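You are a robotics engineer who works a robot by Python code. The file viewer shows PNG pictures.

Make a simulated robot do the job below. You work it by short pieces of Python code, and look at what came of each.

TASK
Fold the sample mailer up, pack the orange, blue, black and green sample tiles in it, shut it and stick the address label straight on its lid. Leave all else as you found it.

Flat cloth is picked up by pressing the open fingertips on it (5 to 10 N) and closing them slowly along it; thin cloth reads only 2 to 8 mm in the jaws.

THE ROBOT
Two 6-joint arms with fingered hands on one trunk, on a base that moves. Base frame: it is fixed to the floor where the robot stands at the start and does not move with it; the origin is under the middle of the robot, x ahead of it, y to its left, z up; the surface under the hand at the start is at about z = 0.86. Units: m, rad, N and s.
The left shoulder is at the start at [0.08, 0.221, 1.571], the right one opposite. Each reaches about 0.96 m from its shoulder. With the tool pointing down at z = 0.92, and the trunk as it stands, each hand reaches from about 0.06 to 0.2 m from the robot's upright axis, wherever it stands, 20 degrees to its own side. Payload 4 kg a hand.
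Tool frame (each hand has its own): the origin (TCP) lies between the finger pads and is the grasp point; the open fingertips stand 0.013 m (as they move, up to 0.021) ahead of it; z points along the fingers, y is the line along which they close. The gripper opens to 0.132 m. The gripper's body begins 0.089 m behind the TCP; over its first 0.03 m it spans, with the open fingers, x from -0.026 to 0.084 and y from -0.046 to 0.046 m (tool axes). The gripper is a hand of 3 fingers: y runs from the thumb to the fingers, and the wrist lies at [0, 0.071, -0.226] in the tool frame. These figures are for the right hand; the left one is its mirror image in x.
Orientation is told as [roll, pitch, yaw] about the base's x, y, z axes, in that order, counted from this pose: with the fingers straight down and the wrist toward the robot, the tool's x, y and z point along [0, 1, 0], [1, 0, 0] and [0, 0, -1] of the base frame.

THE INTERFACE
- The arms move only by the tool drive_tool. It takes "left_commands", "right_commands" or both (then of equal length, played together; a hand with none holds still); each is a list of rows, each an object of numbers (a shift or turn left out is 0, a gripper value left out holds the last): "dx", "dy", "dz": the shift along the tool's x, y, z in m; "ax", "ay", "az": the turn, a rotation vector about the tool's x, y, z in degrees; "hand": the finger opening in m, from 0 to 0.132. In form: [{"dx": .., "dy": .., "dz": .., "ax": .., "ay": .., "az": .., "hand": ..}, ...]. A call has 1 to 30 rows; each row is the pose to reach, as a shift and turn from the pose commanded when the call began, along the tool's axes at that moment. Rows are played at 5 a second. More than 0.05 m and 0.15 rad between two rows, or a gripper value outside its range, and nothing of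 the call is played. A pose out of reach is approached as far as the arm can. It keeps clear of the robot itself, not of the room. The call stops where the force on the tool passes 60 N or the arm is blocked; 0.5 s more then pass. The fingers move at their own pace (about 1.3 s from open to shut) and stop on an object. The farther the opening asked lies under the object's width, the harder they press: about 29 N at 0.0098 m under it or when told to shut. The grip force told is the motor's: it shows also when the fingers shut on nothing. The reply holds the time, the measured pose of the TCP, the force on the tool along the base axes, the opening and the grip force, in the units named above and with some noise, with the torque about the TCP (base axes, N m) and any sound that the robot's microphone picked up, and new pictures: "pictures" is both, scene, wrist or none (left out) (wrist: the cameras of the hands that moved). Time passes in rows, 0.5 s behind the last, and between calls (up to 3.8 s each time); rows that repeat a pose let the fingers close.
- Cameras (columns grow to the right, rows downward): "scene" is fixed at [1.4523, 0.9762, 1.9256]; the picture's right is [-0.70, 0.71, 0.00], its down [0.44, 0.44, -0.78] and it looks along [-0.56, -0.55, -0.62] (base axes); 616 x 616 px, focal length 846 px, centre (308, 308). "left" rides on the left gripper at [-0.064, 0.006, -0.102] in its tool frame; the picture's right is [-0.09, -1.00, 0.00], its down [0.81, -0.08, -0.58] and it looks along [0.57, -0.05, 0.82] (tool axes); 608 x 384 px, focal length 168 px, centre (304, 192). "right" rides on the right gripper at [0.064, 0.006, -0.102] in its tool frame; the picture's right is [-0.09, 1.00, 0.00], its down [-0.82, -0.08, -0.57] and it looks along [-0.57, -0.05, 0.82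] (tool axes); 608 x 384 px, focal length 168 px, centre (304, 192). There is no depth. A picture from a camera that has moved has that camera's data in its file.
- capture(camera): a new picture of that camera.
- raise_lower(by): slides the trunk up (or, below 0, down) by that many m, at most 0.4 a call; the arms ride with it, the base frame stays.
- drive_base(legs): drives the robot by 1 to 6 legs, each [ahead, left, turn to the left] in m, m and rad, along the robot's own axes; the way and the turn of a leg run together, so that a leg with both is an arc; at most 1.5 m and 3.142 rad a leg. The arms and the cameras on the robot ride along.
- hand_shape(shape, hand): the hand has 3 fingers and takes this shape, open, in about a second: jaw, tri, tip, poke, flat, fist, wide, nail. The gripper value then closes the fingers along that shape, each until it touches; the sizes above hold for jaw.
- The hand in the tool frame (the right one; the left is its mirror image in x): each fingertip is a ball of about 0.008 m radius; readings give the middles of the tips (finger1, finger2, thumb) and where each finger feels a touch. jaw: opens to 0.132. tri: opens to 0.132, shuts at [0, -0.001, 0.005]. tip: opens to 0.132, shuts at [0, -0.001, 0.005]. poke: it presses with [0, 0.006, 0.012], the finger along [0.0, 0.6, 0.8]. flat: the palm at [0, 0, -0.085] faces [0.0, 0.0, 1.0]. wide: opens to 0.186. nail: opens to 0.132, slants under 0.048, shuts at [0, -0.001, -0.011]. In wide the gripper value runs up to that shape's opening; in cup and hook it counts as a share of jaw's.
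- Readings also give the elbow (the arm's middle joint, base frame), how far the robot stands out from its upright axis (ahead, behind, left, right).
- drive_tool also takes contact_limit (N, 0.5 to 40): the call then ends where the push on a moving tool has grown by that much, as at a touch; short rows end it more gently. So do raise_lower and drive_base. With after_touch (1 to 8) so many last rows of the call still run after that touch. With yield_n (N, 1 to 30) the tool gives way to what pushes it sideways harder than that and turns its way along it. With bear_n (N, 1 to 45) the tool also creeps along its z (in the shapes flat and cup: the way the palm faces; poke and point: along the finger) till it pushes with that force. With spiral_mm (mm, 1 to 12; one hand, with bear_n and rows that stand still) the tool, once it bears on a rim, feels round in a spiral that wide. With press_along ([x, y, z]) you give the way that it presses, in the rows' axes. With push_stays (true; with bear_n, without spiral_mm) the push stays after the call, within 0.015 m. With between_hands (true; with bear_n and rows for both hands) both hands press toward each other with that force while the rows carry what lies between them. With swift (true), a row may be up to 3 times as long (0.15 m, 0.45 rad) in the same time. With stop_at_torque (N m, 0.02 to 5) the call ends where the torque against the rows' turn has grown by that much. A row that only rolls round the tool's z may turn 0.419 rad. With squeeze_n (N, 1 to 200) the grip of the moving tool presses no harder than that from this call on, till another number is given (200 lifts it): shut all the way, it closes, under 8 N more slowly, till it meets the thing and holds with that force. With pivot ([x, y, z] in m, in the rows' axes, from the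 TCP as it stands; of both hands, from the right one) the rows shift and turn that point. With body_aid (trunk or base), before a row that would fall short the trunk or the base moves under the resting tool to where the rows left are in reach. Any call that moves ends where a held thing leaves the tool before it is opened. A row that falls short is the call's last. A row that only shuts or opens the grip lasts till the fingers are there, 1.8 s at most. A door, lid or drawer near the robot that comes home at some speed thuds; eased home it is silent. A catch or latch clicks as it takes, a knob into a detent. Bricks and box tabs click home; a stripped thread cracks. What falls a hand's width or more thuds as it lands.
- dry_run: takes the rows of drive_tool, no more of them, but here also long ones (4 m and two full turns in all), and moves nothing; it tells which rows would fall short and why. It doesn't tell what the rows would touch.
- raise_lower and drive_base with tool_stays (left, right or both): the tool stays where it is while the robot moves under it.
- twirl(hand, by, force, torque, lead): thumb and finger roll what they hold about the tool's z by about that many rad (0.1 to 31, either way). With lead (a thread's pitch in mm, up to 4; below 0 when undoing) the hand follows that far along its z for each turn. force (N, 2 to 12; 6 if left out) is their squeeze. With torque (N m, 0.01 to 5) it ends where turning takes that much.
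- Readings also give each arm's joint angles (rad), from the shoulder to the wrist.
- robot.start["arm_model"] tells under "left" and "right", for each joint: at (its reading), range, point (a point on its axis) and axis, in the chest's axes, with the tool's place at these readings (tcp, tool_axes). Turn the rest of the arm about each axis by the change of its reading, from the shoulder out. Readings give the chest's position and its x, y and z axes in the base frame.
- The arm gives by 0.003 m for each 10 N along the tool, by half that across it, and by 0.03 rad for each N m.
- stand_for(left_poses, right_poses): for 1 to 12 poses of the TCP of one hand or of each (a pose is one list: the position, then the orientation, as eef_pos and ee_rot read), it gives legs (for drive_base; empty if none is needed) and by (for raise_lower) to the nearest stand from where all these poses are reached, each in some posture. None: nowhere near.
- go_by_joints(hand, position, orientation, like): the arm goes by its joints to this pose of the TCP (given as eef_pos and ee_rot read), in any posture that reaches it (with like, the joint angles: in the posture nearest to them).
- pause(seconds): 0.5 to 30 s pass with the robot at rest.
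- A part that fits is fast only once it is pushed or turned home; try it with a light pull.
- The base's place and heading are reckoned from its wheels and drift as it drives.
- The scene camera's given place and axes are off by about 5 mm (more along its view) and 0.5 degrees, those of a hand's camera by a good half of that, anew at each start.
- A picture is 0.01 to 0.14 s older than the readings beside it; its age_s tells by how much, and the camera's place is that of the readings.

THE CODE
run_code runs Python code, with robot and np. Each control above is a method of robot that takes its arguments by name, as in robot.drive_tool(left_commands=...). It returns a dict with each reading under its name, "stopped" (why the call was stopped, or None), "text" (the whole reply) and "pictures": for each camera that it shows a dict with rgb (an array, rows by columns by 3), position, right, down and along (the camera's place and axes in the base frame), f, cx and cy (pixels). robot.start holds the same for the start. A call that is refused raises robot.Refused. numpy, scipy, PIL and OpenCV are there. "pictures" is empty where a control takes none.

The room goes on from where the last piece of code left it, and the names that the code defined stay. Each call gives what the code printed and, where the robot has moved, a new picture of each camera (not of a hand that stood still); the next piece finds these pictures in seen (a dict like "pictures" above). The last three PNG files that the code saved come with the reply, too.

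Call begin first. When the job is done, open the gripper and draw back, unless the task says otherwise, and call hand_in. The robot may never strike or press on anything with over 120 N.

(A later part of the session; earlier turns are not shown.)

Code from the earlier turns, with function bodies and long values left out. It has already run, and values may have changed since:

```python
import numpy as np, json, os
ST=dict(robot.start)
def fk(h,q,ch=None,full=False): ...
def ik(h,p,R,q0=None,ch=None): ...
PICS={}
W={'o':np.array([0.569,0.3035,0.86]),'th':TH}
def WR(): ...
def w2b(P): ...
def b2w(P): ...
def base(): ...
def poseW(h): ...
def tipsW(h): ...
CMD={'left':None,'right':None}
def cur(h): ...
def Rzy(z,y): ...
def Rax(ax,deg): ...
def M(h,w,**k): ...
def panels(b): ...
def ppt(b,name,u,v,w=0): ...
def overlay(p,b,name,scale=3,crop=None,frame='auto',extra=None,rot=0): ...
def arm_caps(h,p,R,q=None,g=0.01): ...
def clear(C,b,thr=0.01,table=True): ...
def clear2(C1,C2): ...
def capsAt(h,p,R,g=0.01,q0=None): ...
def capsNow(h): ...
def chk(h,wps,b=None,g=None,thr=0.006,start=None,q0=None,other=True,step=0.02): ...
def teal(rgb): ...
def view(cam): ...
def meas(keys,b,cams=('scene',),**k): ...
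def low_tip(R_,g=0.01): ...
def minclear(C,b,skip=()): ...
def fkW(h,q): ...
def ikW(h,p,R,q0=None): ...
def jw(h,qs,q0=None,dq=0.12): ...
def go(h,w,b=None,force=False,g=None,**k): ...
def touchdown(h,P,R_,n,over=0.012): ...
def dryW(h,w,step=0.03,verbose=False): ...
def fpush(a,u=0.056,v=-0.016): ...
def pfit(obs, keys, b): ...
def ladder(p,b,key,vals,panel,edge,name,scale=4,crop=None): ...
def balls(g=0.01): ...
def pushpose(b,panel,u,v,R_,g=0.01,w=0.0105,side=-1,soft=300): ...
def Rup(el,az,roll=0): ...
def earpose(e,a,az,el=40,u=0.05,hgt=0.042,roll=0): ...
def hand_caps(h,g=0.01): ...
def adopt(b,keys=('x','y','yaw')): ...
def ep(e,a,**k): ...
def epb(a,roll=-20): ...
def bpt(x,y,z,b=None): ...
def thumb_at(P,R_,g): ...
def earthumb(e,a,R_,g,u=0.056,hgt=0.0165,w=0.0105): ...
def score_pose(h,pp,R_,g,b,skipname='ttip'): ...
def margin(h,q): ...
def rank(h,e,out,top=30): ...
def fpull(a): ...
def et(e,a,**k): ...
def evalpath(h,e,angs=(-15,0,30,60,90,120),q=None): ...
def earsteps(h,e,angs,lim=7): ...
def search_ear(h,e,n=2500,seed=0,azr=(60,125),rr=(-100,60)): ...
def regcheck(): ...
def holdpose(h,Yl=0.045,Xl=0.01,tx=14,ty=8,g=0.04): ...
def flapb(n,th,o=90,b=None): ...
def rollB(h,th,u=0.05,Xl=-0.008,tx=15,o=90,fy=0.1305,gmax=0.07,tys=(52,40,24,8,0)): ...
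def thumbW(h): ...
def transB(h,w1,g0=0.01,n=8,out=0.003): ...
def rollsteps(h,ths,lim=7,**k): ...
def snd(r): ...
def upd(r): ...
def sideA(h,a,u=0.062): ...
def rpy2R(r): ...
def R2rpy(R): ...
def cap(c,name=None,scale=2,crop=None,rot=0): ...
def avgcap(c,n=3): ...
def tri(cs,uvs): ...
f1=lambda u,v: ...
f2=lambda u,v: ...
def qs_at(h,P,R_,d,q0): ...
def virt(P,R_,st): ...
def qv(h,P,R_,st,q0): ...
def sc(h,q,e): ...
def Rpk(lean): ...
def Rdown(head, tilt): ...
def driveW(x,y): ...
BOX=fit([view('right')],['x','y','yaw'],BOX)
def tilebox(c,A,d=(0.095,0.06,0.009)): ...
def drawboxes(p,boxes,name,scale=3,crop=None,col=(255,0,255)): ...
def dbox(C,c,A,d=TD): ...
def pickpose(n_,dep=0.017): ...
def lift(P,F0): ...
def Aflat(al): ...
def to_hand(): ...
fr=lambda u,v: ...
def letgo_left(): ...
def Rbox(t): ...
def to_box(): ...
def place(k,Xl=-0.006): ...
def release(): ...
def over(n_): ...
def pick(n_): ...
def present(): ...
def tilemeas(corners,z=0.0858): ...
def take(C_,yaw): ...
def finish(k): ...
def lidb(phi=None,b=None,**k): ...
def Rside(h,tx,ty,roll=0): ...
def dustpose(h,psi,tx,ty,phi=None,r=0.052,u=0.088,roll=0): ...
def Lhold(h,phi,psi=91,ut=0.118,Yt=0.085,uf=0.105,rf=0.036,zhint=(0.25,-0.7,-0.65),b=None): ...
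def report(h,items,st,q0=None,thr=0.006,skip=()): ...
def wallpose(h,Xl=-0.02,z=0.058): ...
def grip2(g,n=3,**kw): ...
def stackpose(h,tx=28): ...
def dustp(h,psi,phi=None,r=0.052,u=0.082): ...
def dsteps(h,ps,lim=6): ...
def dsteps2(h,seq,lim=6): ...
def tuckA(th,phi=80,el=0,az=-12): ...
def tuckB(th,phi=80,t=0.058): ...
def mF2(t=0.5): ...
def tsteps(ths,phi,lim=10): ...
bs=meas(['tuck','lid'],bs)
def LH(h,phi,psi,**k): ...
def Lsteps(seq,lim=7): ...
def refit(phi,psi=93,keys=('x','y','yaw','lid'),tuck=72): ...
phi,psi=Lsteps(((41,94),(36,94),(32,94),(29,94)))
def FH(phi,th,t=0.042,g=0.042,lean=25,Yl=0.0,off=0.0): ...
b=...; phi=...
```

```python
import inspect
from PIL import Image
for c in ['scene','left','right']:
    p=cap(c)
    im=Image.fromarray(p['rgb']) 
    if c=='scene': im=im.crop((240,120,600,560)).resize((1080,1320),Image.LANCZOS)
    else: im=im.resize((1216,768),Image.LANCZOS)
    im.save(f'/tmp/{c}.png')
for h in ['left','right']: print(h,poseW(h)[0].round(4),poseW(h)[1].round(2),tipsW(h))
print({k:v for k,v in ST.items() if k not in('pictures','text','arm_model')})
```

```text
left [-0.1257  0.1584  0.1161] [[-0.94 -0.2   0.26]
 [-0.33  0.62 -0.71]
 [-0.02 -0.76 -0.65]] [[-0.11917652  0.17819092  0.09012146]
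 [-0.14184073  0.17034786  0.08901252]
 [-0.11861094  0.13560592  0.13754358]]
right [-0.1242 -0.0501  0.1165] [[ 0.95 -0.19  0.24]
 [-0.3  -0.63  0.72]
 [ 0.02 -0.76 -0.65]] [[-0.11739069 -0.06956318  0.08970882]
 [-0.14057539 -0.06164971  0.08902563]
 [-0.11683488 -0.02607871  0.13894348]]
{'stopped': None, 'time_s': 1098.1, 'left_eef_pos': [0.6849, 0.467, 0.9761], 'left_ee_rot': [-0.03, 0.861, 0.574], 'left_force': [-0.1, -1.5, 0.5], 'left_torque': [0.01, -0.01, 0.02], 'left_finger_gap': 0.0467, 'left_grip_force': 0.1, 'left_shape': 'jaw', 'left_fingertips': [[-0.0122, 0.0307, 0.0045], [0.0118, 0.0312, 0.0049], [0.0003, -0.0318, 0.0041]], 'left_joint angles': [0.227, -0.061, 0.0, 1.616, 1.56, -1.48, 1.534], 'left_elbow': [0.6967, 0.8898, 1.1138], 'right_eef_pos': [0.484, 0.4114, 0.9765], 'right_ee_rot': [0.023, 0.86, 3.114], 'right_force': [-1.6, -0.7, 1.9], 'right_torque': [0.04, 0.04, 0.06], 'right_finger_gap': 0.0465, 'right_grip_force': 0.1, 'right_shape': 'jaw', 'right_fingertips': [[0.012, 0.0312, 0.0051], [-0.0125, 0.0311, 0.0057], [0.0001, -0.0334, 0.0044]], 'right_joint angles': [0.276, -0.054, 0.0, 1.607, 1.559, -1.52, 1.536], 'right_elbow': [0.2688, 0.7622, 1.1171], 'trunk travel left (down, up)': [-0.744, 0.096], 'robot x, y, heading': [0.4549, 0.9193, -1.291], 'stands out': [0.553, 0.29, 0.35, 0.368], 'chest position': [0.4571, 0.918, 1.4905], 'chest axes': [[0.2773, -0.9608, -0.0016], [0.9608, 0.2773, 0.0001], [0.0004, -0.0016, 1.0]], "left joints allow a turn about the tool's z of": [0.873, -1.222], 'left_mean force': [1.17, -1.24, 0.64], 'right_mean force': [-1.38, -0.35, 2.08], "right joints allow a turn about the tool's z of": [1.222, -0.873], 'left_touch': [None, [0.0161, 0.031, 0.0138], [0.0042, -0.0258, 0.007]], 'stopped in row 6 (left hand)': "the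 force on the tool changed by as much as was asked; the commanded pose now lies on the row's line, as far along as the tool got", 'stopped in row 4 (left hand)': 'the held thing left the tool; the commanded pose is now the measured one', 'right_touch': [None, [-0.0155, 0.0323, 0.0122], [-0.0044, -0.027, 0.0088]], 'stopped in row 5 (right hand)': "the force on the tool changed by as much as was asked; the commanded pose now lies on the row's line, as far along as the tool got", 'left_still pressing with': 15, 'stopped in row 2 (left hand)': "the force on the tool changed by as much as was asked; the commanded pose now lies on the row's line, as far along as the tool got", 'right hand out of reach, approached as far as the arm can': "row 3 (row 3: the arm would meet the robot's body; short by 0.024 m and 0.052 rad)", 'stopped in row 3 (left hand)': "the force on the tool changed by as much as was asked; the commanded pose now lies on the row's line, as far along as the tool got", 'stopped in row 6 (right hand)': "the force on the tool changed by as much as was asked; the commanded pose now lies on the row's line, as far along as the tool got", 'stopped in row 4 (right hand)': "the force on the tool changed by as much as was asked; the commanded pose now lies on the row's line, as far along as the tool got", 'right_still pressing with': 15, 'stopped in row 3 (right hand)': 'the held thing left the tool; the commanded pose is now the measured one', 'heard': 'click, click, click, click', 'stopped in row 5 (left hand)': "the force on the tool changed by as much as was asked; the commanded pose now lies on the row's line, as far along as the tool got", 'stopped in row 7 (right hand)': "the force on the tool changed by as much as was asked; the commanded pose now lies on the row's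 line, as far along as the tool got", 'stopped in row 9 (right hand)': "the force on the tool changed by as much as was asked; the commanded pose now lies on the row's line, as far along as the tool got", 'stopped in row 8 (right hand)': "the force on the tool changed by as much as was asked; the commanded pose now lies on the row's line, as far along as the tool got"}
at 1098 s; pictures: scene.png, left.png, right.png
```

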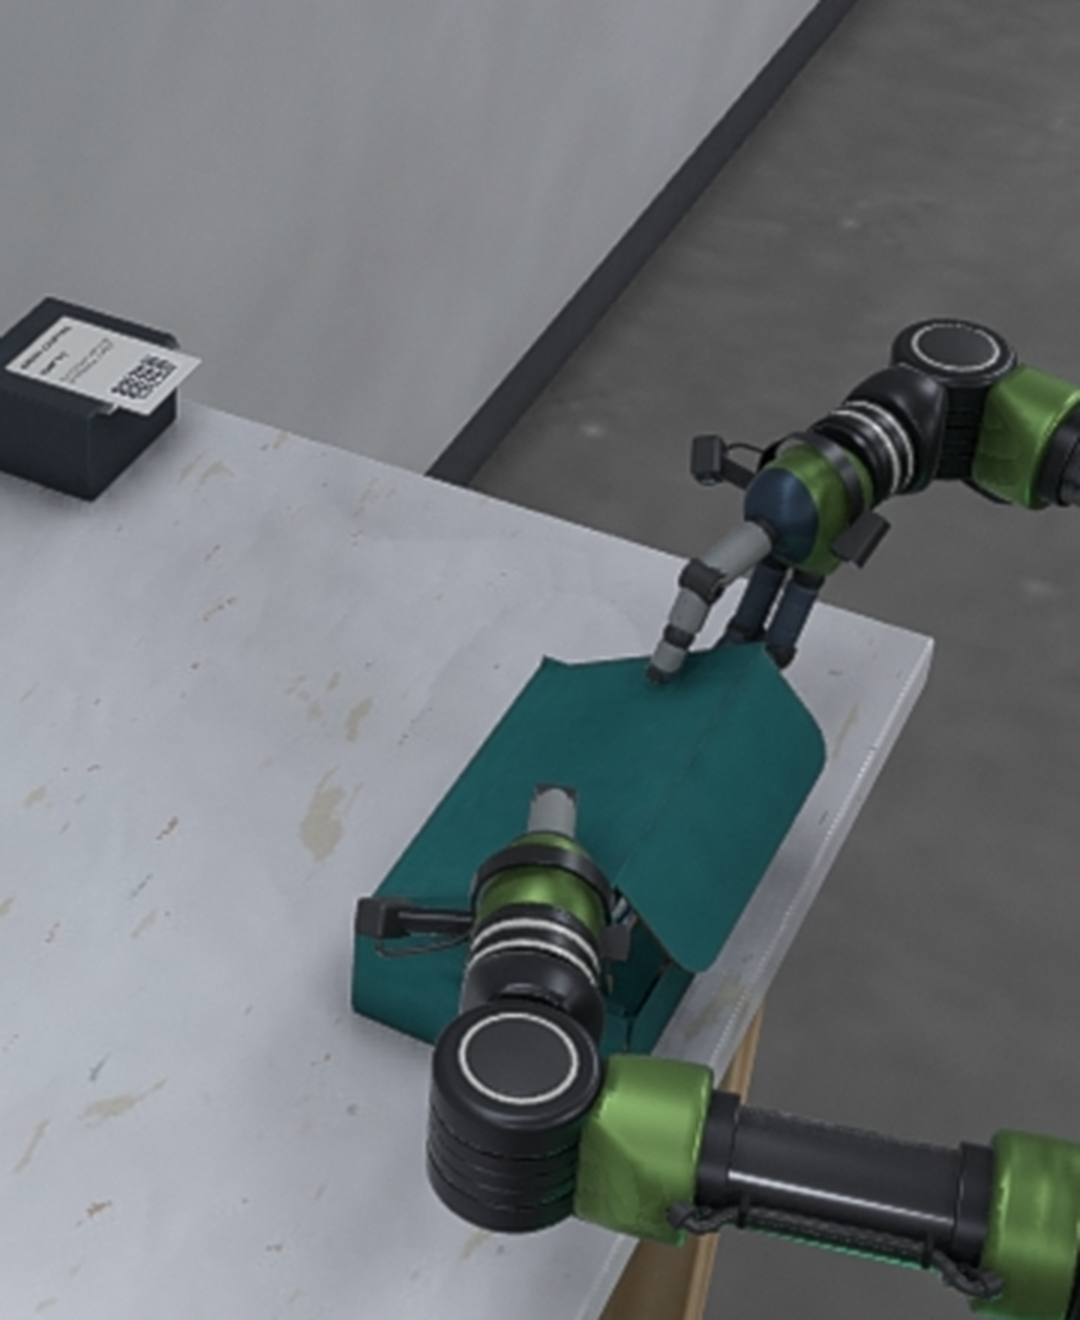

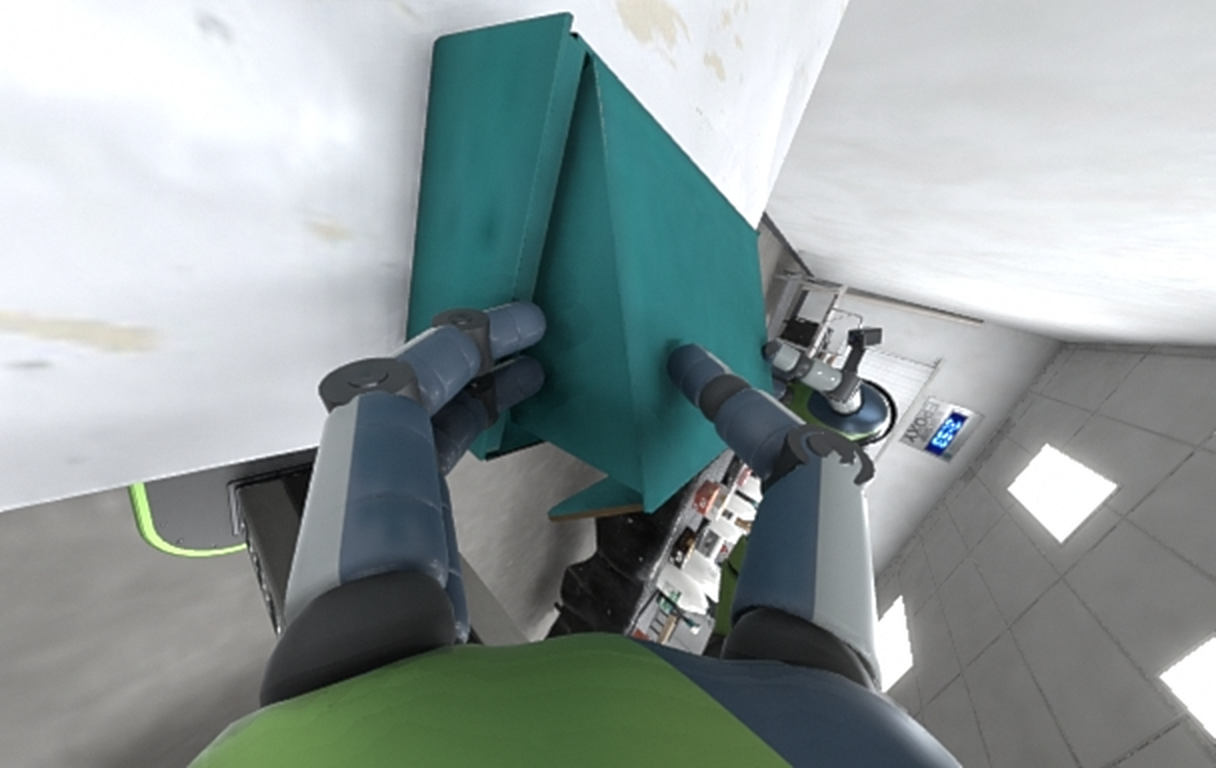

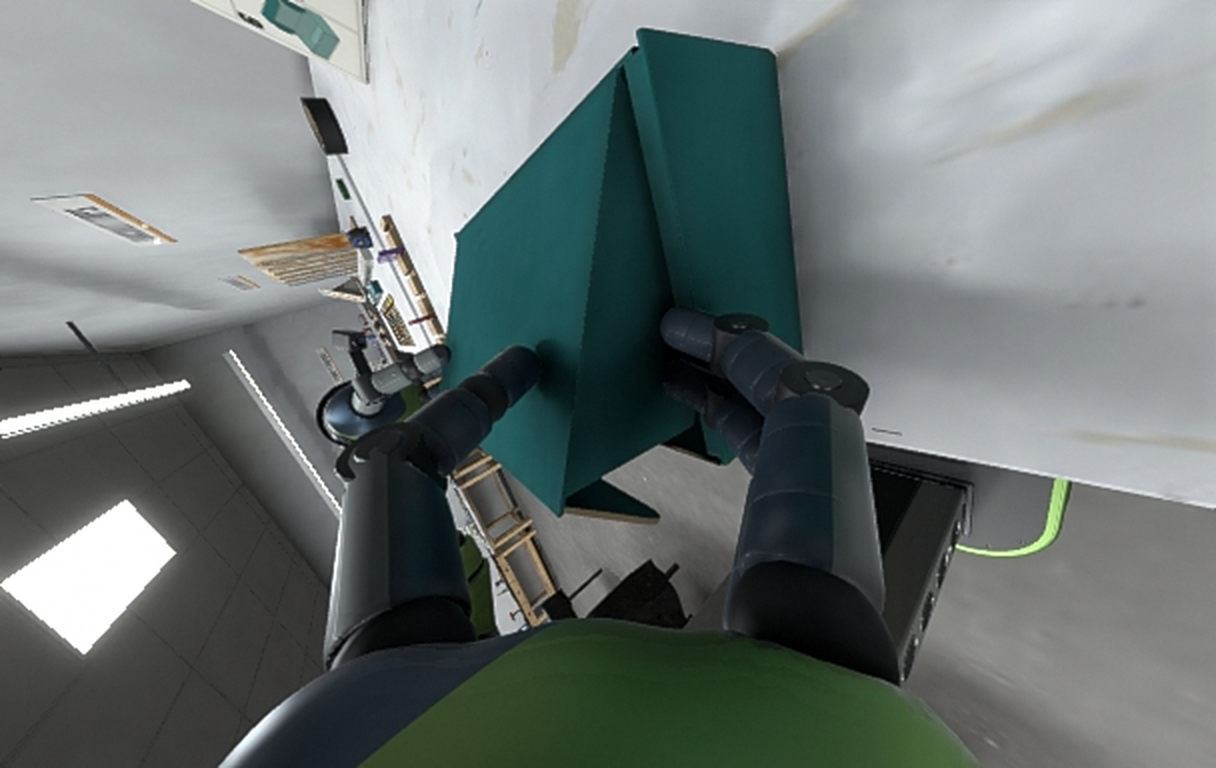

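```python
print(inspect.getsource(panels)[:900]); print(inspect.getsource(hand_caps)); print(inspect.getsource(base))
b_,t_=base(); B0=b2w(np.array([b_[0],b_[1],0.86])); TH0=np.degrees(t_-W['th']); print(B0,TH0)
q0=np.array(ST['right_joint angles'])
for dz in (0,0.09):
  for lean in (35,45,55):
    for t in (0.042,0.052):
        out=[]; q=q0
        for phi,th in ((31,72),(32,85),(33,107),(23,104),(12,95)):
            w,b,uf=FH(phi,th,t=t,g=0.048 if t>0.05 else 0.042,lean=lean)
            q,e=qv('right',w[0],w[1],(B0[0],B0[1],TH0,dz),q)
            out.append((round(e,3),round(q[5],2),round(uf,3)))
        print(dz,lean,t,out,q.round(2))
```

```text
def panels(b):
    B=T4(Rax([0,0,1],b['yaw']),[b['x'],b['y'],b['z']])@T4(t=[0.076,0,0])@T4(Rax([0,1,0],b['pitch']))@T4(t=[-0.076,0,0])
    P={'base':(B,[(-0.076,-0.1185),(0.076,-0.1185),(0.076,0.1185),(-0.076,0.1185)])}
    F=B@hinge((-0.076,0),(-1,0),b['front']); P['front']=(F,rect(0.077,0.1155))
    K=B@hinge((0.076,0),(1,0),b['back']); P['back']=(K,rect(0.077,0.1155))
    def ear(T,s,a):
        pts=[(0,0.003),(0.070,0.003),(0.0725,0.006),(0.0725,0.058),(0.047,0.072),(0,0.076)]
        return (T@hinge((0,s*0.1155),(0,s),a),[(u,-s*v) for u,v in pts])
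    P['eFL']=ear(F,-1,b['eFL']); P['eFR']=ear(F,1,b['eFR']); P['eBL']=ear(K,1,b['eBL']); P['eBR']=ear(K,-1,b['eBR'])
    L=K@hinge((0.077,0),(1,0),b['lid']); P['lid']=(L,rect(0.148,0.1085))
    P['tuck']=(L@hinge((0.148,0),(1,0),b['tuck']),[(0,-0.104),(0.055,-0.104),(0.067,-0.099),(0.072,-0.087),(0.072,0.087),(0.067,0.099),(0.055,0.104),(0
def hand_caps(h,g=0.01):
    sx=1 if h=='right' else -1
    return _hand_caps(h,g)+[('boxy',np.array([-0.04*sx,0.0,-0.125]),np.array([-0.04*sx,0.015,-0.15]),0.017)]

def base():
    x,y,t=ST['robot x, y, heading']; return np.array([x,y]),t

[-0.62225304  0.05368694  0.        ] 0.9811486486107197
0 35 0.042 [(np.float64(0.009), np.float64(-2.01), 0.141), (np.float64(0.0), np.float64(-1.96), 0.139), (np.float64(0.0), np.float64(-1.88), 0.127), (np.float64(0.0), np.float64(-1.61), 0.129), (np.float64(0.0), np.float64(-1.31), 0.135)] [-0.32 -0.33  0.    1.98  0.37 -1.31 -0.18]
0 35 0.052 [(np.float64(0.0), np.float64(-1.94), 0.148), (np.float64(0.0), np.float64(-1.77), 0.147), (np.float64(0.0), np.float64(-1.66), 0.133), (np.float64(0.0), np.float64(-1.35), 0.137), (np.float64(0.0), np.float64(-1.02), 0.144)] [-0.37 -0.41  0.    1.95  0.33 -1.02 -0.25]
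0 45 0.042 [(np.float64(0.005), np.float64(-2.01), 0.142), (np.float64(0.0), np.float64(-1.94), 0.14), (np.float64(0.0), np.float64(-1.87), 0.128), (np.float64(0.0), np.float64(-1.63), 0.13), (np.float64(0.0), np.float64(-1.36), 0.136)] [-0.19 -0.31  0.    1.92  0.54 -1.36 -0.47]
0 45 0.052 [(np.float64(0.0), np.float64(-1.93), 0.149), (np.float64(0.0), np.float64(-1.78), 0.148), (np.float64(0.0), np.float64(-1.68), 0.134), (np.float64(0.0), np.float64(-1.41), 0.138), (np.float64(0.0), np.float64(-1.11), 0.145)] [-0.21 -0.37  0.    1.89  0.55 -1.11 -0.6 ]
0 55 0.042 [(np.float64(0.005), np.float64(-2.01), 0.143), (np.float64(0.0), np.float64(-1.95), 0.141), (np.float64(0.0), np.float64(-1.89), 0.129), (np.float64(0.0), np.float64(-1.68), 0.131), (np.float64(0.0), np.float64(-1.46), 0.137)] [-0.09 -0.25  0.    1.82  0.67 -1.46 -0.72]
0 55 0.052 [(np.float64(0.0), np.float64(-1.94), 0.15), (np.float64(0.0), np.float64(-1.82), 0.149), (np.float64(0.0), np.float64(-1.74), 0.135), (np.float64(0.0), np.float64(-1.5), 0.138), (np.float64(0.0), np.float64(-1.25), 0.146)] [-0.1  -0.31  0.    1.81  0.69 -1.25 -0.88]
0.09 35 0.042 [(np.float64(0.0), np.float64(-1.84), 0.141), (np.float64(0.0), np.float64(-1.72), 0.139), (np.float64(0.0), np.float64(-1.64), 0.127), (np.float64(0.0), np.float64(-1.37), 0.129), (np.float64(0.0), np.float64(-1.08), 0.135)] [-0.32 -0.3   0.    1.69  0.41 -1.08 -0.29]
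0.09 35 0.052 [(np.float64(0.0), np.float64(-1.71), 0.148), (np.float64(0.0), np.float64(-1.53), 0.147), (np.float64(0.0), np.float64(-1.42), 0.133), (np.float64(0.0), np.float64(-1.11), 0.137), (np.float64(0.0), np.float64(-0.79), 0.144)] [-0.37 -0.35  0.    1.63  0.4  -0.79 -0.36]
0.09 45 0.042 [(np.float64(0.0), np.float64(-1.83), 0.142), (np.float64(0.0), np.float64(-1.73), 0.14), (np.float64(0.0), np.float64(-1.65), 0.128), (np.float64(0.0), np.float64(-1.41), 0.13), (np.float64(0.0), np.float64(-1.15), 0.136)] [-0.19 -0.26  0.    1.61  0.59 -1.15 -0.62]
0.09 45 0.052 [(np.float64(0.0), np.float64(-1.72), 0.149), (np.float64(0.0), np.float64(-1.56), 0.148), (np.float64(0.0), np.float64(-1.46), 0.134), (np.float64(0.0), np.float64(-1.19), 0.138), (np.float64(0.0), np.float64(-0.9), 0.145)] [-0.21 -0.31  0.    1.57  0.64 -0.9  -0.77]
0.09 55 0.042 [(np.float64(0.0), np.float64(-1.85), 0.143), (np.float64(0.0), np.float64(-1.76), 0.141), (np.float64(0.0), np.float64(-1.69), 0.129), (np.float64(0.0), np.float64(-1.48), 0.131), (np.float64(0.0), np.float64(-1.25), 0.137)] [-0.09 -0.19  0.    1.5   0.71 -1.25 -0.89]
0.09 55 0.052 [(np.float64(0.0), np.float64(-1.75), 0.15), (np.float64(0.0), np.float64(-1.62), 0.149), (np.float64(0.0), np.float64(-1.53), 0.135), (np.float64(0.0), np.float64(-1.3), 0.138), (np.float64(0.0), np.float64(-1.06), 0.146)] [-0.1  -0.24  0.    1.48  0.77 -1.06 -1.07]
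at 1098 s; pictures: none, as the robot has not moved
```

```python
def blocker(tx,ty,zb=0.057,g=0.09,off=0.0,Yl=0.0,b=None):
    b=b or BOX; best=None
    for roll in np.arange(-15,15.1,0.25):
        R_=Rside('left',tx,ty,roll); Bs=balls(g)@R_.T; n=Rax([0,0,1],b['yaw'])@np.array([1.0,0,0]); d=Bs@n
        e=abs(min(d[0],d[1])-d[2])
        if best is None or e<best[0]: best=(e,R_,Bs,d,roll)
    e,R_,Bs,d,roll=best; f=Bs[int(d[1]<d[0])]; c=(f+Bs[2])/2
    P=ppt(b,'back',zb,Yl,-0.0105-off)
    return (P-c,R_,g),(f[2]-c[2],roll)
for dz in (0,0.08):
  for tx,ty in ((-10,0),(-15,0),(-15,10),(-25,0),(-25,10)):
    w,inf=blocker(tx,ty)
    q,e=qv('left',w[0],w[1],(B0[0],B0[1],TH0,dz),np.array(ST['left_joint angles']))
    C=arm_caps('left',w[0],w[1],None,w[2])
    wr,b,uf=FH(33,107,t=0.045,g=0.046,lean=45)
    print(dz,tx,ty,np.round(inf,3),w[0].round(3),round(e,4),q.round(2),clear(C,BOX,0.006),clear2(C,arm_caps('right',wr[0],wr[1],None,0.046)))
for h in ('left','right'):
    print(h,qv(h,*poseW(h),(B0[0],B0[1],TH0,0.08),np.array(ST[h+'_joint angles'])))
```

```text
0 -10 0 [-1.0e-03  6.5e+00] [-0.015  0.056  0.062] 0.0 [-0.27  0.67  0.    0.78  0.74 -1.51  1.72] {'back': ('ftip', 0.001), 'lid': ('tmid', 0.003)} ('boxy', 'fmid', 0.075)
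0 -15 0 [-1.0e-03  6.5e+00] [-0.015  0.056  0.061] 0.0 [-0.26  0.79  0.    0.55  0.76 -1.5   1.69] {'back': ('ftip', 0.001), 'lid': ('tmid', 0.004)} ('boxy', 'fmid', 0.086)
0 -15 10 [-0.01  9.25] [-0.015  0.057  0.061] 0.0 [-0.2   0.76  0.    0.55  0.92 -1.53  1.57] {'back': ('ftip', 0.001), 'lid': ('ttip', 0.004)} ('boxy', 'ftip', 0.09)
0 -25 0 [-1.00e-03  6.75e+00] [-0.015  0.056  0.06 ] 0.019 [-0.25  0.95  0.    0.21  0.8  -1.45  1.64] {'back': ('ttip', 0.001)} ('boxy', 'fmid', 0.107)
0 -25 10 [-1.100e-02  1.125e+01] [-0.015  0.057  0.06 ] 0.0189 [-0.19  0.93  0.    0.21  0.95 -1.5   1.5 ] {'back': ('ftip', 0.001), 'lid': ('ttip', 0.004)} ('boxy', 'ftip', 0.11)
0.08 -10 0 [-1.0e-03  6.5e+00] [-0.015  0.056  0.062] 0.01 [-0.27  0.84  0.    0.21  0.8  -1.19  1.43] {'back': ('ftip', 0.001), 'lid': ('tmid', 0.003)} ('boxy', 'fmid', 0.075)
0.08 -15 0 [-1.0e-03  6.5e+00] [-0.015  0.056  0.061] 0.0224 [-0.27  0.85  0.    0.21  0.8  -1.22  1.46] {'back': ('ftip', 0.001), 'lid': ('tmid', 0.004)} ('boxy', 'fmid', 0.086)
0.08 -15 10 [-0.01  9.25] [-0.015  0.057  0.061] 0.0235 [-0.21  0.82  0.    0.21  0.96 -1.28  1.31] {'back': ('ftip', 0.001), 'lid': ('ttip', 0.004)} ('boxy', 'ftip', 0.09)
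0.08 -25 0 [-1.00e-03  6.75e+00] [-0.015  0.056  0.06 ] 0.0475 [-0.25  0.85  0.    0.21  0.82 -1.28  1.53] {'back': ('ttip', 0.001)} ('boxy', 'fmid', 0.107)
0.08 -25 10 [-1.100e-02  1.125e+01] [-0.015  0.057  0.06 ] 0.0485 [-0.2   0.83  0.    0.21  0.96 -1.34  1.39] {'back': ('ftip', 0.001), 'lid': ('ttip', 0.004)} ('boxy', 'ftip', 0.11)
left (array([ 0.22507011,  0.00697799,  0.        ,  1.29432771,  1.58523265,
       -1.48038415,  1.28335919]), np.float64(1.1413006330190715e-12))
right (array([ 0.27363974,  0.00641052,  0.        ,  1.29994305,  1.57054714,
       -1.51636201,  1.29267674]), np.float64(3.458294763054385e-13))
at 1098 s; pictures: none, as the robot has not moved
```

```python
p,R_=cur('right')
r=M('right',[(p-R_[:,2]*0.012,R_)],step=0.004,quiet=True); print(mF2())
r=M('right',[(p-R_[:,2]*0.06,R_)],step=0.016,quiet=True); print(mF2())
pl0=poseW('left')
r=upd(robot.raise_lower(by=0.035,tool_stays='both')); CMD['left']=CMD['right']=None
print(r['stopped'],poseW('left')[0]-pl0[0],mF2(),ST['trunk travel left (down, up)'])
bs=meas(['x','y','yaw','lid','tuck'],bs)
overlay(PICS['scene'],bs,'/tmp/a.png',3,(280,170,560,520))
overlay(cap('right'),BOX,'/tmp/b.png',2)
```

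```text
([array([0.56, 1.02, 1.01]), array([-0.43, -0.07, -0.25])], [None, [0.0163, 0.0314, 0.0143], [0.0036, -0.0267, 0.0079]], None)
([array([-0.03,  1.46,  1.18]), array([-0.35,  0.38,  0.41])], [None, [0.0158, 0.0316, 0.0141], [0.0036, -0.0257, 0.0081]], None)
None [ 0.00014121 -0.00024507 -0.0002    ] ([array([0.42, 0.98, 0.72]), array([ 0.02, -0.19,  0.06])], [None, [0.0164, 0.0297, 0.0143], [0.0038, -0.0259, 0.0079]], None) [-0.779, 0.061]
cost 62 -> 18 {'x': -0.1027, 'y': 0.0508, 'yaw': 0.1, 'lid': 58.8, 'tuck': 74.1}
at 1103 s; pictures: scene, right, a.png, b.png
```

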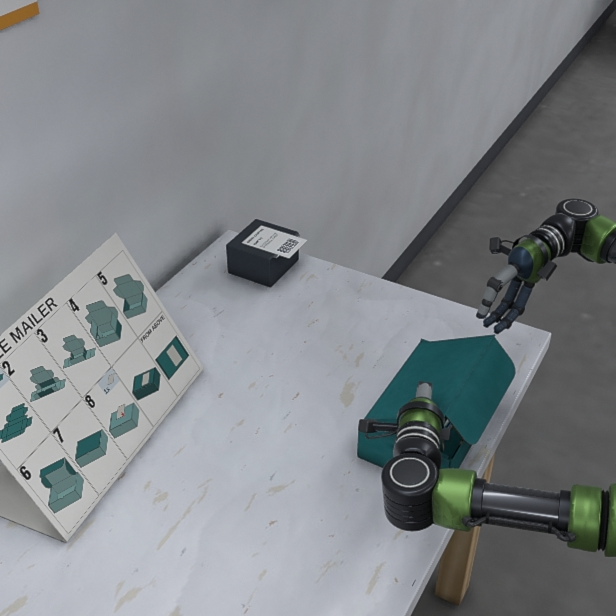

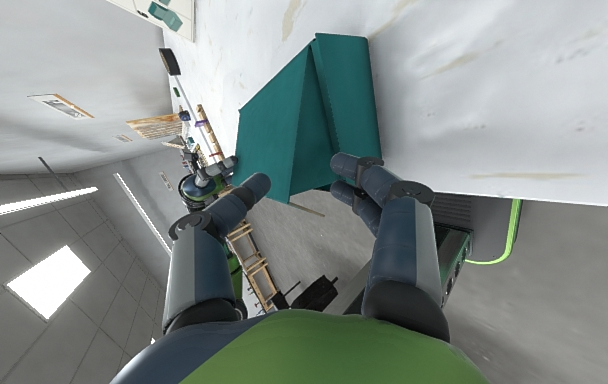

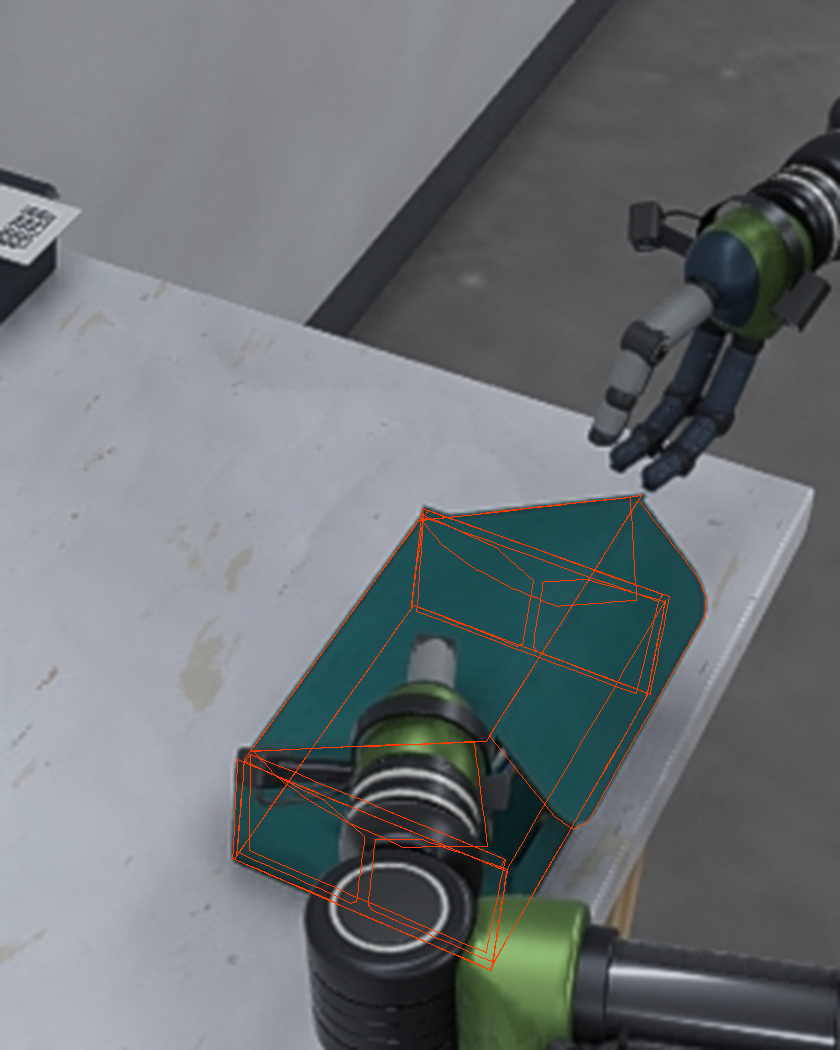

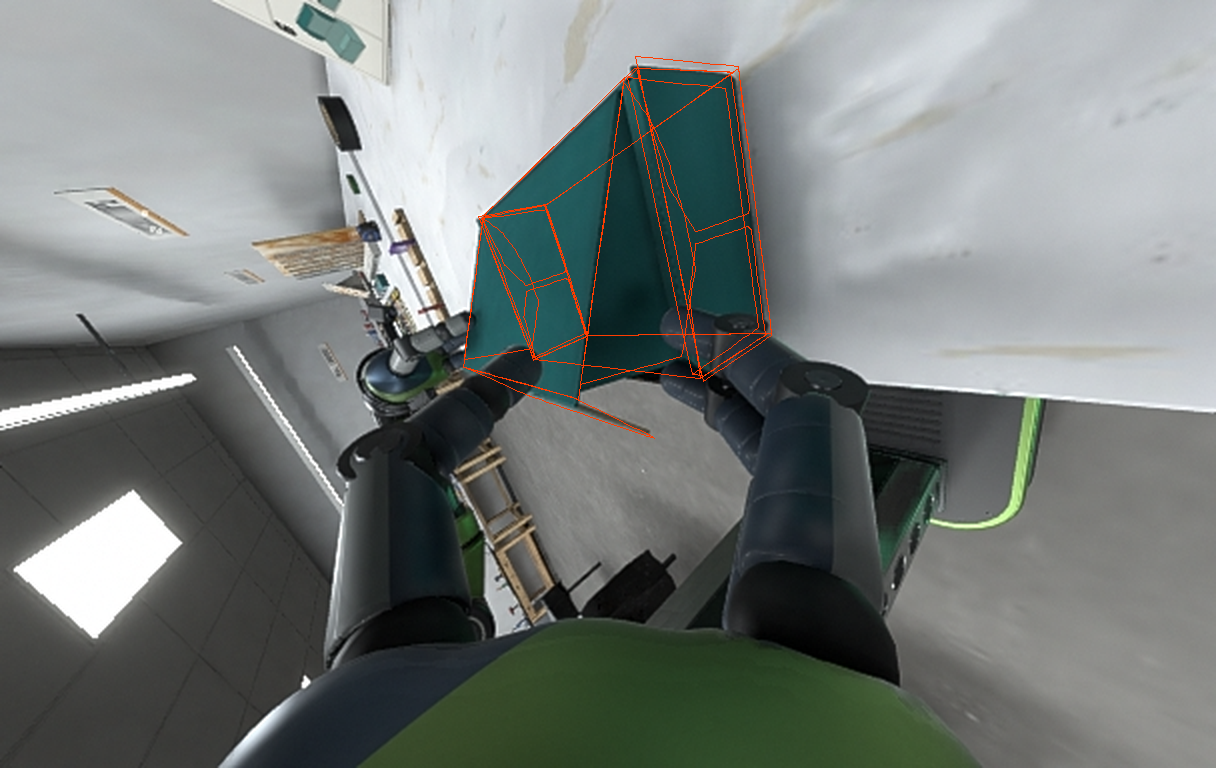

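```python
BOX.update(yaw=0.6,lid=58.6,tuck=74)
FK=dict(t=0.046,g=0.046,lean=42,Yl=-0.005)
w,b,uf=FH(30.3,74,off=0.004,**FK); print(w,uf)
pre=(w[0]-w[1][:,2]*0.03+np.array([-0.035,0,0.03]),w[1])
q0=np.array(ST['right_joint angles'])
qp,e=ik('right',w2b(pre[0]),WR()@pre[1],np.array([-0.2,-0.3,0,1.8,0.55,-1.85,-0.5])); print(q0,qp.round(2),e)
def jpath(h,q0,q1,n=12,g=None):
    out=[]
    for s in np.linspace(0,1,n+1)[1:]:
        pp,RR=fk(h,q0+(q1-q0)*s)[:2]; out.append((b2w(pp),WR().T@RR))
    return out
p,R_=cur('right'); mid=(p+np.array([-0.03,-0.02,0.05]),R_)
qm,e=ik('right',w2b(mid[0]),WR()@mid[1],q0)
wp=[mid]+jpath('right',qm,qp)
for x in wp: print(x[0].round(3))
chk('right',wp,thr=0.02)
```

```text
(array([-0.17998156,  0.046564  ,  0.1532667 ]), array([[-0.40542671,  0.80419698,  0.43462214],
       [ 0.7389398 ,  0.00842184,  0.67371882],
       [ 0.53814232,  0.5943032 , -0.59766759]]), 0.046) 0.1497618103027344
[ 0.401 -0.054  0.     1.616  1.559 -1.651  1.545] [-0.13 -0.26  0.    2.18  0.62 -1.97 -0.09] 1.189166972118872e-13
[-0.167 -0.112  0.205]
[-0.165 -0.102  0.195]
[-0.164 -0.093  0.188]
[-0.163 -0.083  0.183]
[-0.163 -0.073  0.18 ]
[-0.165 -0.062  0.18 ]
[-0.167 -0.05   0.181]
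[-0.172 -0.037  0.184]
[-0.179 -0.024  0.187]
[-0.188 -0.01   0.191]
[-0.199  0.003  0.195]
[-0.212  0.015  0.198]
[-0.228  0.026  0.201]
right ikerr 0.0 jump 0.07 qend [-0.13 -0.26  0.    2.18  0.62 -1.97 -0.09] hits {'lid': ('ftip', 0.013, '18/28'), 'dustR': ('ftip', 0.015, '18/28'), 'tuck': ('ftip', 0.015, '18/28')} other ('ftip', 'tprox', 0.126)
at 1103 s; pictures: none, as the robot has not moved
```

```python
for t,g,lean in ((0.046,0.056,42),(0.05,0.058,42),(0.05,0.058,50),(0.048,0.056,50)):
    FK=dict(t=t,g=g,lean=lean,Yl=-0.005); q=qp; print(FK)
    for phi,th in ((30.3,74),(31,85),(32,107),(23,103),(15,98)):
        w,b,uf=FH(phi,th,**FK); C,q,e=capsAt('right',w[0],w[1],g,q)
        Bs=w[0]+balls(g)@w[1].T; T=panels(b)['lid'][0]; loc=(Bs-T[:3,3])@T[:3,:3]
        print('  ',phi,th,round(uf,3),round(e,4),q.round(2),clear(C,b,0.004),loc[:2].round(3).tolist(),Bs[2].round(3))
```

```text
{'t': 0.046, 'g': 0.056, 'lean': 42, 'Yl': -0.005}
   30.3 74 0.125 0.0086 [-0.15 -0.01  0.    1.78  0.69 -2.01  0.01] {'lid': ('ftip', 0.001), 'tuck': ('ttip', 0.001)} [[0.131, 0.005, -0.02], [0.118, -0.013, -0.01]] [-0.201  0.049  0.129]
   31 85 0.121 0.0 [-0.15 -0.    0.    1.77  0.66 -2.   -0.03] {'lid': ('ftip', 0.001), 'tuck': ('ttip', 0.001)} [[0.127, 0.005, -0.019], [0.114, -0.013, -0.01]] [-0.195  0.049  0.124]
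   32 107 0.106 0.0 [-0.14  0.02  0.    1.73  0.65 -1.97 -0.07] {'lid': ('ftip', 0.001), 'tuck': ('ttip', 0.001)} [[0.112, 0.005, -0.019], [0.098, -0.013, -0.01]] [-0.18   0.049  0.115]
   23 103 0.109 0.0 [-0.16 -0.08  0.    1.78  0.58 -1.78 -0.19] {'lid': ('ftip', 0.001), 'tuck': ('ttip', 0.001)} [[0.115, 0.005, -0.019], [0.102, -0.013, -0.01]] [-0.187  0.049  0.093]
   15 98 0.113 0.0 [-0.18 -0.17  0.    1.79  0.55 -1.6  -0.29] {'front': ('ttip', -0.001), 'lid': ('ftip', 0.001), 'tuck': ('ttip', 0.001)} [[0.119, 0.005, -0.019], [0.106, -0.013, -0.01]] [-0.192  0.049  0.072]
{'t': 0.05, 'g': 0.058, 'lean': 42, 'Yl': -0.005}
   30.3 74 0.127 0.0025 [-0.15 -0.02  0.    1.8   0.67 -2.01 -0.02] {'lid': ('ftip', 0.001), 'tuck': ('ttip', 0.001)} [[0.133, 0.005, -0.02], [0.12, -0.013, -0.01]] [-0.204  0.049  0.126]
   31 85 0.123 0.0 [-0.15 -0.03  0.    1.8   0.64 -1.96 -0.07] {'lid': ('ftip', 0.001), 'tuck': ('ttip', 0.001)} [[0.129, 0.005, -0.019], [0.116, -0.013, -0.01]] [-0.198  0.049  0.12 ]
   32 107 0.107 0.0 [-0.15 -0.01  0.    1.75  0.63 -1.92 -0.1 ] {'lid': ('ftip', 0.001), 'tuck': ('ttip', 0.001)} [[0.113, 0.005, -0.018], [0.099, -0.013, -0.01]] [-0.182  0.049  0.111]
   23 103 0.11 0.0 [-0.17 -0.11  0.    1.79  0.57 -1.73 -0.22] {'front': ('ttip', 0.002), 'lid': ('ftip', 0.001), 'tuck': ('ttip', 0.001)} [[0.117, 0.005, -0.018], [0.103, -0.013, -0.01]] [-0.188  0.049  0.089]
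   15 98 0.115 0.0 [-0.18 -0.19  0.    1.79  0.54 -1.54 -0.32] {'front': ('ttip', -0.001), 'lid': ('ftip', 0.001), 'tuck': ('ttip', 0.001)} [[0.121, 0.005, -0.018], [0.107, -0.013, -0.01]] [-0.192  0.049  0.068]
{'t': 0.05, 'g': 0.058, 'lean': 50, 'Yl': -0.005}
   30.3 74 0.128 0.0014 [-0.09 -0.01  0.    1.73  0.76 -2.01 -0.16] {'lid': ('ftip', 0.001), 'tuck': ('ttip', 0.001)} [[0.135, 0.003, -0.021], [0.12, -0.012, -0.01]] [-0.204  0.049  0.126]
   31 85 0.124 0.0 [-0.09 -0.02  0.    1.73  0.73 -1.96 -0.21] {'lid': ('ftip', 0.001), 'tuck': ('ttip', 0.001)} [[0.131, 0.003, -0.02], [0.116, -0.012, -0.01]] [-0.198  0.049  0.12 ]
   32 107 0.107 0.0 [-0.09  0.01  0.    1.67  0.71 -1.92 -0.25] {'lid': ('ftip', 0.001), 'tuck': ('ttip', 0.001)} [[0.115, 0.003, -0.019], [0.099, -0.012, -0.01]] [-0.182  0.049  0.111]
   23 103 0.111 0.0 [-0.1  -0.09  0.    1.71  0.66 -1.75 -0.39] {'front': ('ttip', 0.002), 'lid': ('ftip', 0.001), 'tuck': ('ttip', 0.001)} [[0.119, 0.003, -0.019], [0.103, -0.012, -0.01]] [-0.188  0.049  0.089]
   15 98 0.116 0.0 [-0.11 -0.16  0.    1.72  0.63 -1.58 -0.51] {'front': ('ttip', -0.001), 'lid': ('ftip', 0.001), 'tuck': ('ttip', 0.001)} [[0.123, 0.003, -0.019], [0.107, -0.012, -0.01]] [-0.192  0.049  0.068]
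{'t': 0.048, 'g': 0.056, 'lean': 50, 'Yl': -0.005}
   30.3 74 0.129 0.0024 [-0.09 -0.01  0.    1.73  0.76 -2.01 -0.15] {'lid': ('ftip', 0.001), 'tuck': ('ttip', 0.001)} [[0.135, 0.003, -0.021], [0.121, -0.012, -0.01]] [-0.203  0.049  0.128]
   31 85 0.124 0.0 [-0.09 -0.02  0.    1.73  0.73 -1.97 -0.21] {'lid': ('ftip', 0.001), 'tuck': ('ttip', 0.001)} [[0.132, 0.003, -0.02], [0.116, -0.012, -0.01]] [-0.196  0.049  0.122]
   32 107 0.109 0.0 [-0.09  0.01  0.    1.68  0.71 -1.93 -0.25] {'lid': ('ftip', 0.001), 'tuck': ('ttip', 0.001)} [[0.116, 0.003, -0.019], [0.1, -0.012, -0.01]] [-0.181  0.049  0.113]
   23 103 0.112 0.0 [-0.1  -0.09  0.    1.72  0.66 -1.76 -0.38] {'front': ('ttip', 0.004), 'lid': ('ftip', 0.001), 'tuck': ('ttip', 0.001)} [[0.12, 0.003, -0.019], [0.104, -0.012, -0.01]] [-0.188  0.049  0.091]
   15 98 0.116 0.0 [-0.11 -0.16  0.    1.72  0.63 -1.59 -0.5 ] {'front': ('ttip', -0.001), 'lid': ('ftip', 0.001), 'tuck': ('ttip', 0.001)} [[0.124, 0.003, -0.019], [0.108, -0.012, -0.01]] [-0.192  0.049  0.07 ]
at 1103 s; pictures: none, as the robot has not moved
```

```python
FK=dict(t=0.051,g=0.056,lean=50,Yl=-0.005)
w,b,uf=FH(30.3,74,**FK)
Rp=Rax([0,1,0],-10)@w[1]
pre=(w[0]+np.array([-0.008,0,0.032]),Rp)
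qp,e=ik('right',w2b(pre[0]),WR()@pre[1],np.array([-0.1,-0.05,0,1.8,0.7,-1.9,-0.2])); print(qp.round(2),e,pre[1].round(2))
p,R_=cur('right'); mid=(p+np.array([-0.03,-0.02,0.06]),R_)
qm,e=ik('right',w2b(mid[0]),WR()@mid[1],np.array(ST['right_joint angles']))
wp=[mid]+jpath('right',qm,qp)
wp=[(x[0]+np.array([0,0,0.02*np.sin(np.pi*i/12)]),x[1]) for i,x in enumerate(wp)]
wp[0]=(*wp[0],0.056); wp[-1]=pre
ok,q=chk('right',wp,thr=0.02,g=0.056)
```

```text
[-0.1  -0.12  0.    1.94  0.7  -1.91 -0.25] 2.101801745846691e-12 [[-0.47  0.8   0.38]
 [ 0.64  0.01  0.77]
 [ 0.61  0.6  -0.51]]
right ikerr 0.0 jump 0.09 qend [-0.1  -0.12  0.    1.94  0.7  -1.91 -0.25] hits {'lid': ('ttip', 0.019, '23/28'), 'tuck': ('ttip', 0.019, '23/28')} other ('ftip', 'tmid', 0.084)
at 1103 s; pictures: none, as the robot has not moved
```

```python
r=M('right',wp,step=0.025,rstep=0.12,quiet=True); print(mF2(), ST['right_joint angles'])
v=[view('right'),view('scene')]
overlay(v[0]['p'],BOX,'/tmp/b.png',2)
overlay(v[1]['p'],bs,'/tmp/a.png',3,(280,170,560,520))
overlay(cap('left'),BOX,'/tmp/c.png',2)
```

```text
([array([0.42, 0.75, 0.82]), array([ 0.02, -0.38, -0.25])], [None, [0.016, 0.0316, 0.013], [0.0036, -0.0263, 0.0078]], None) [-0.096, -0.134, 0.0, 1.95, 0.696, -1.909, -0.255]
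at 1110 s; pictures: scene, right, b.png, a.png, c.png
```

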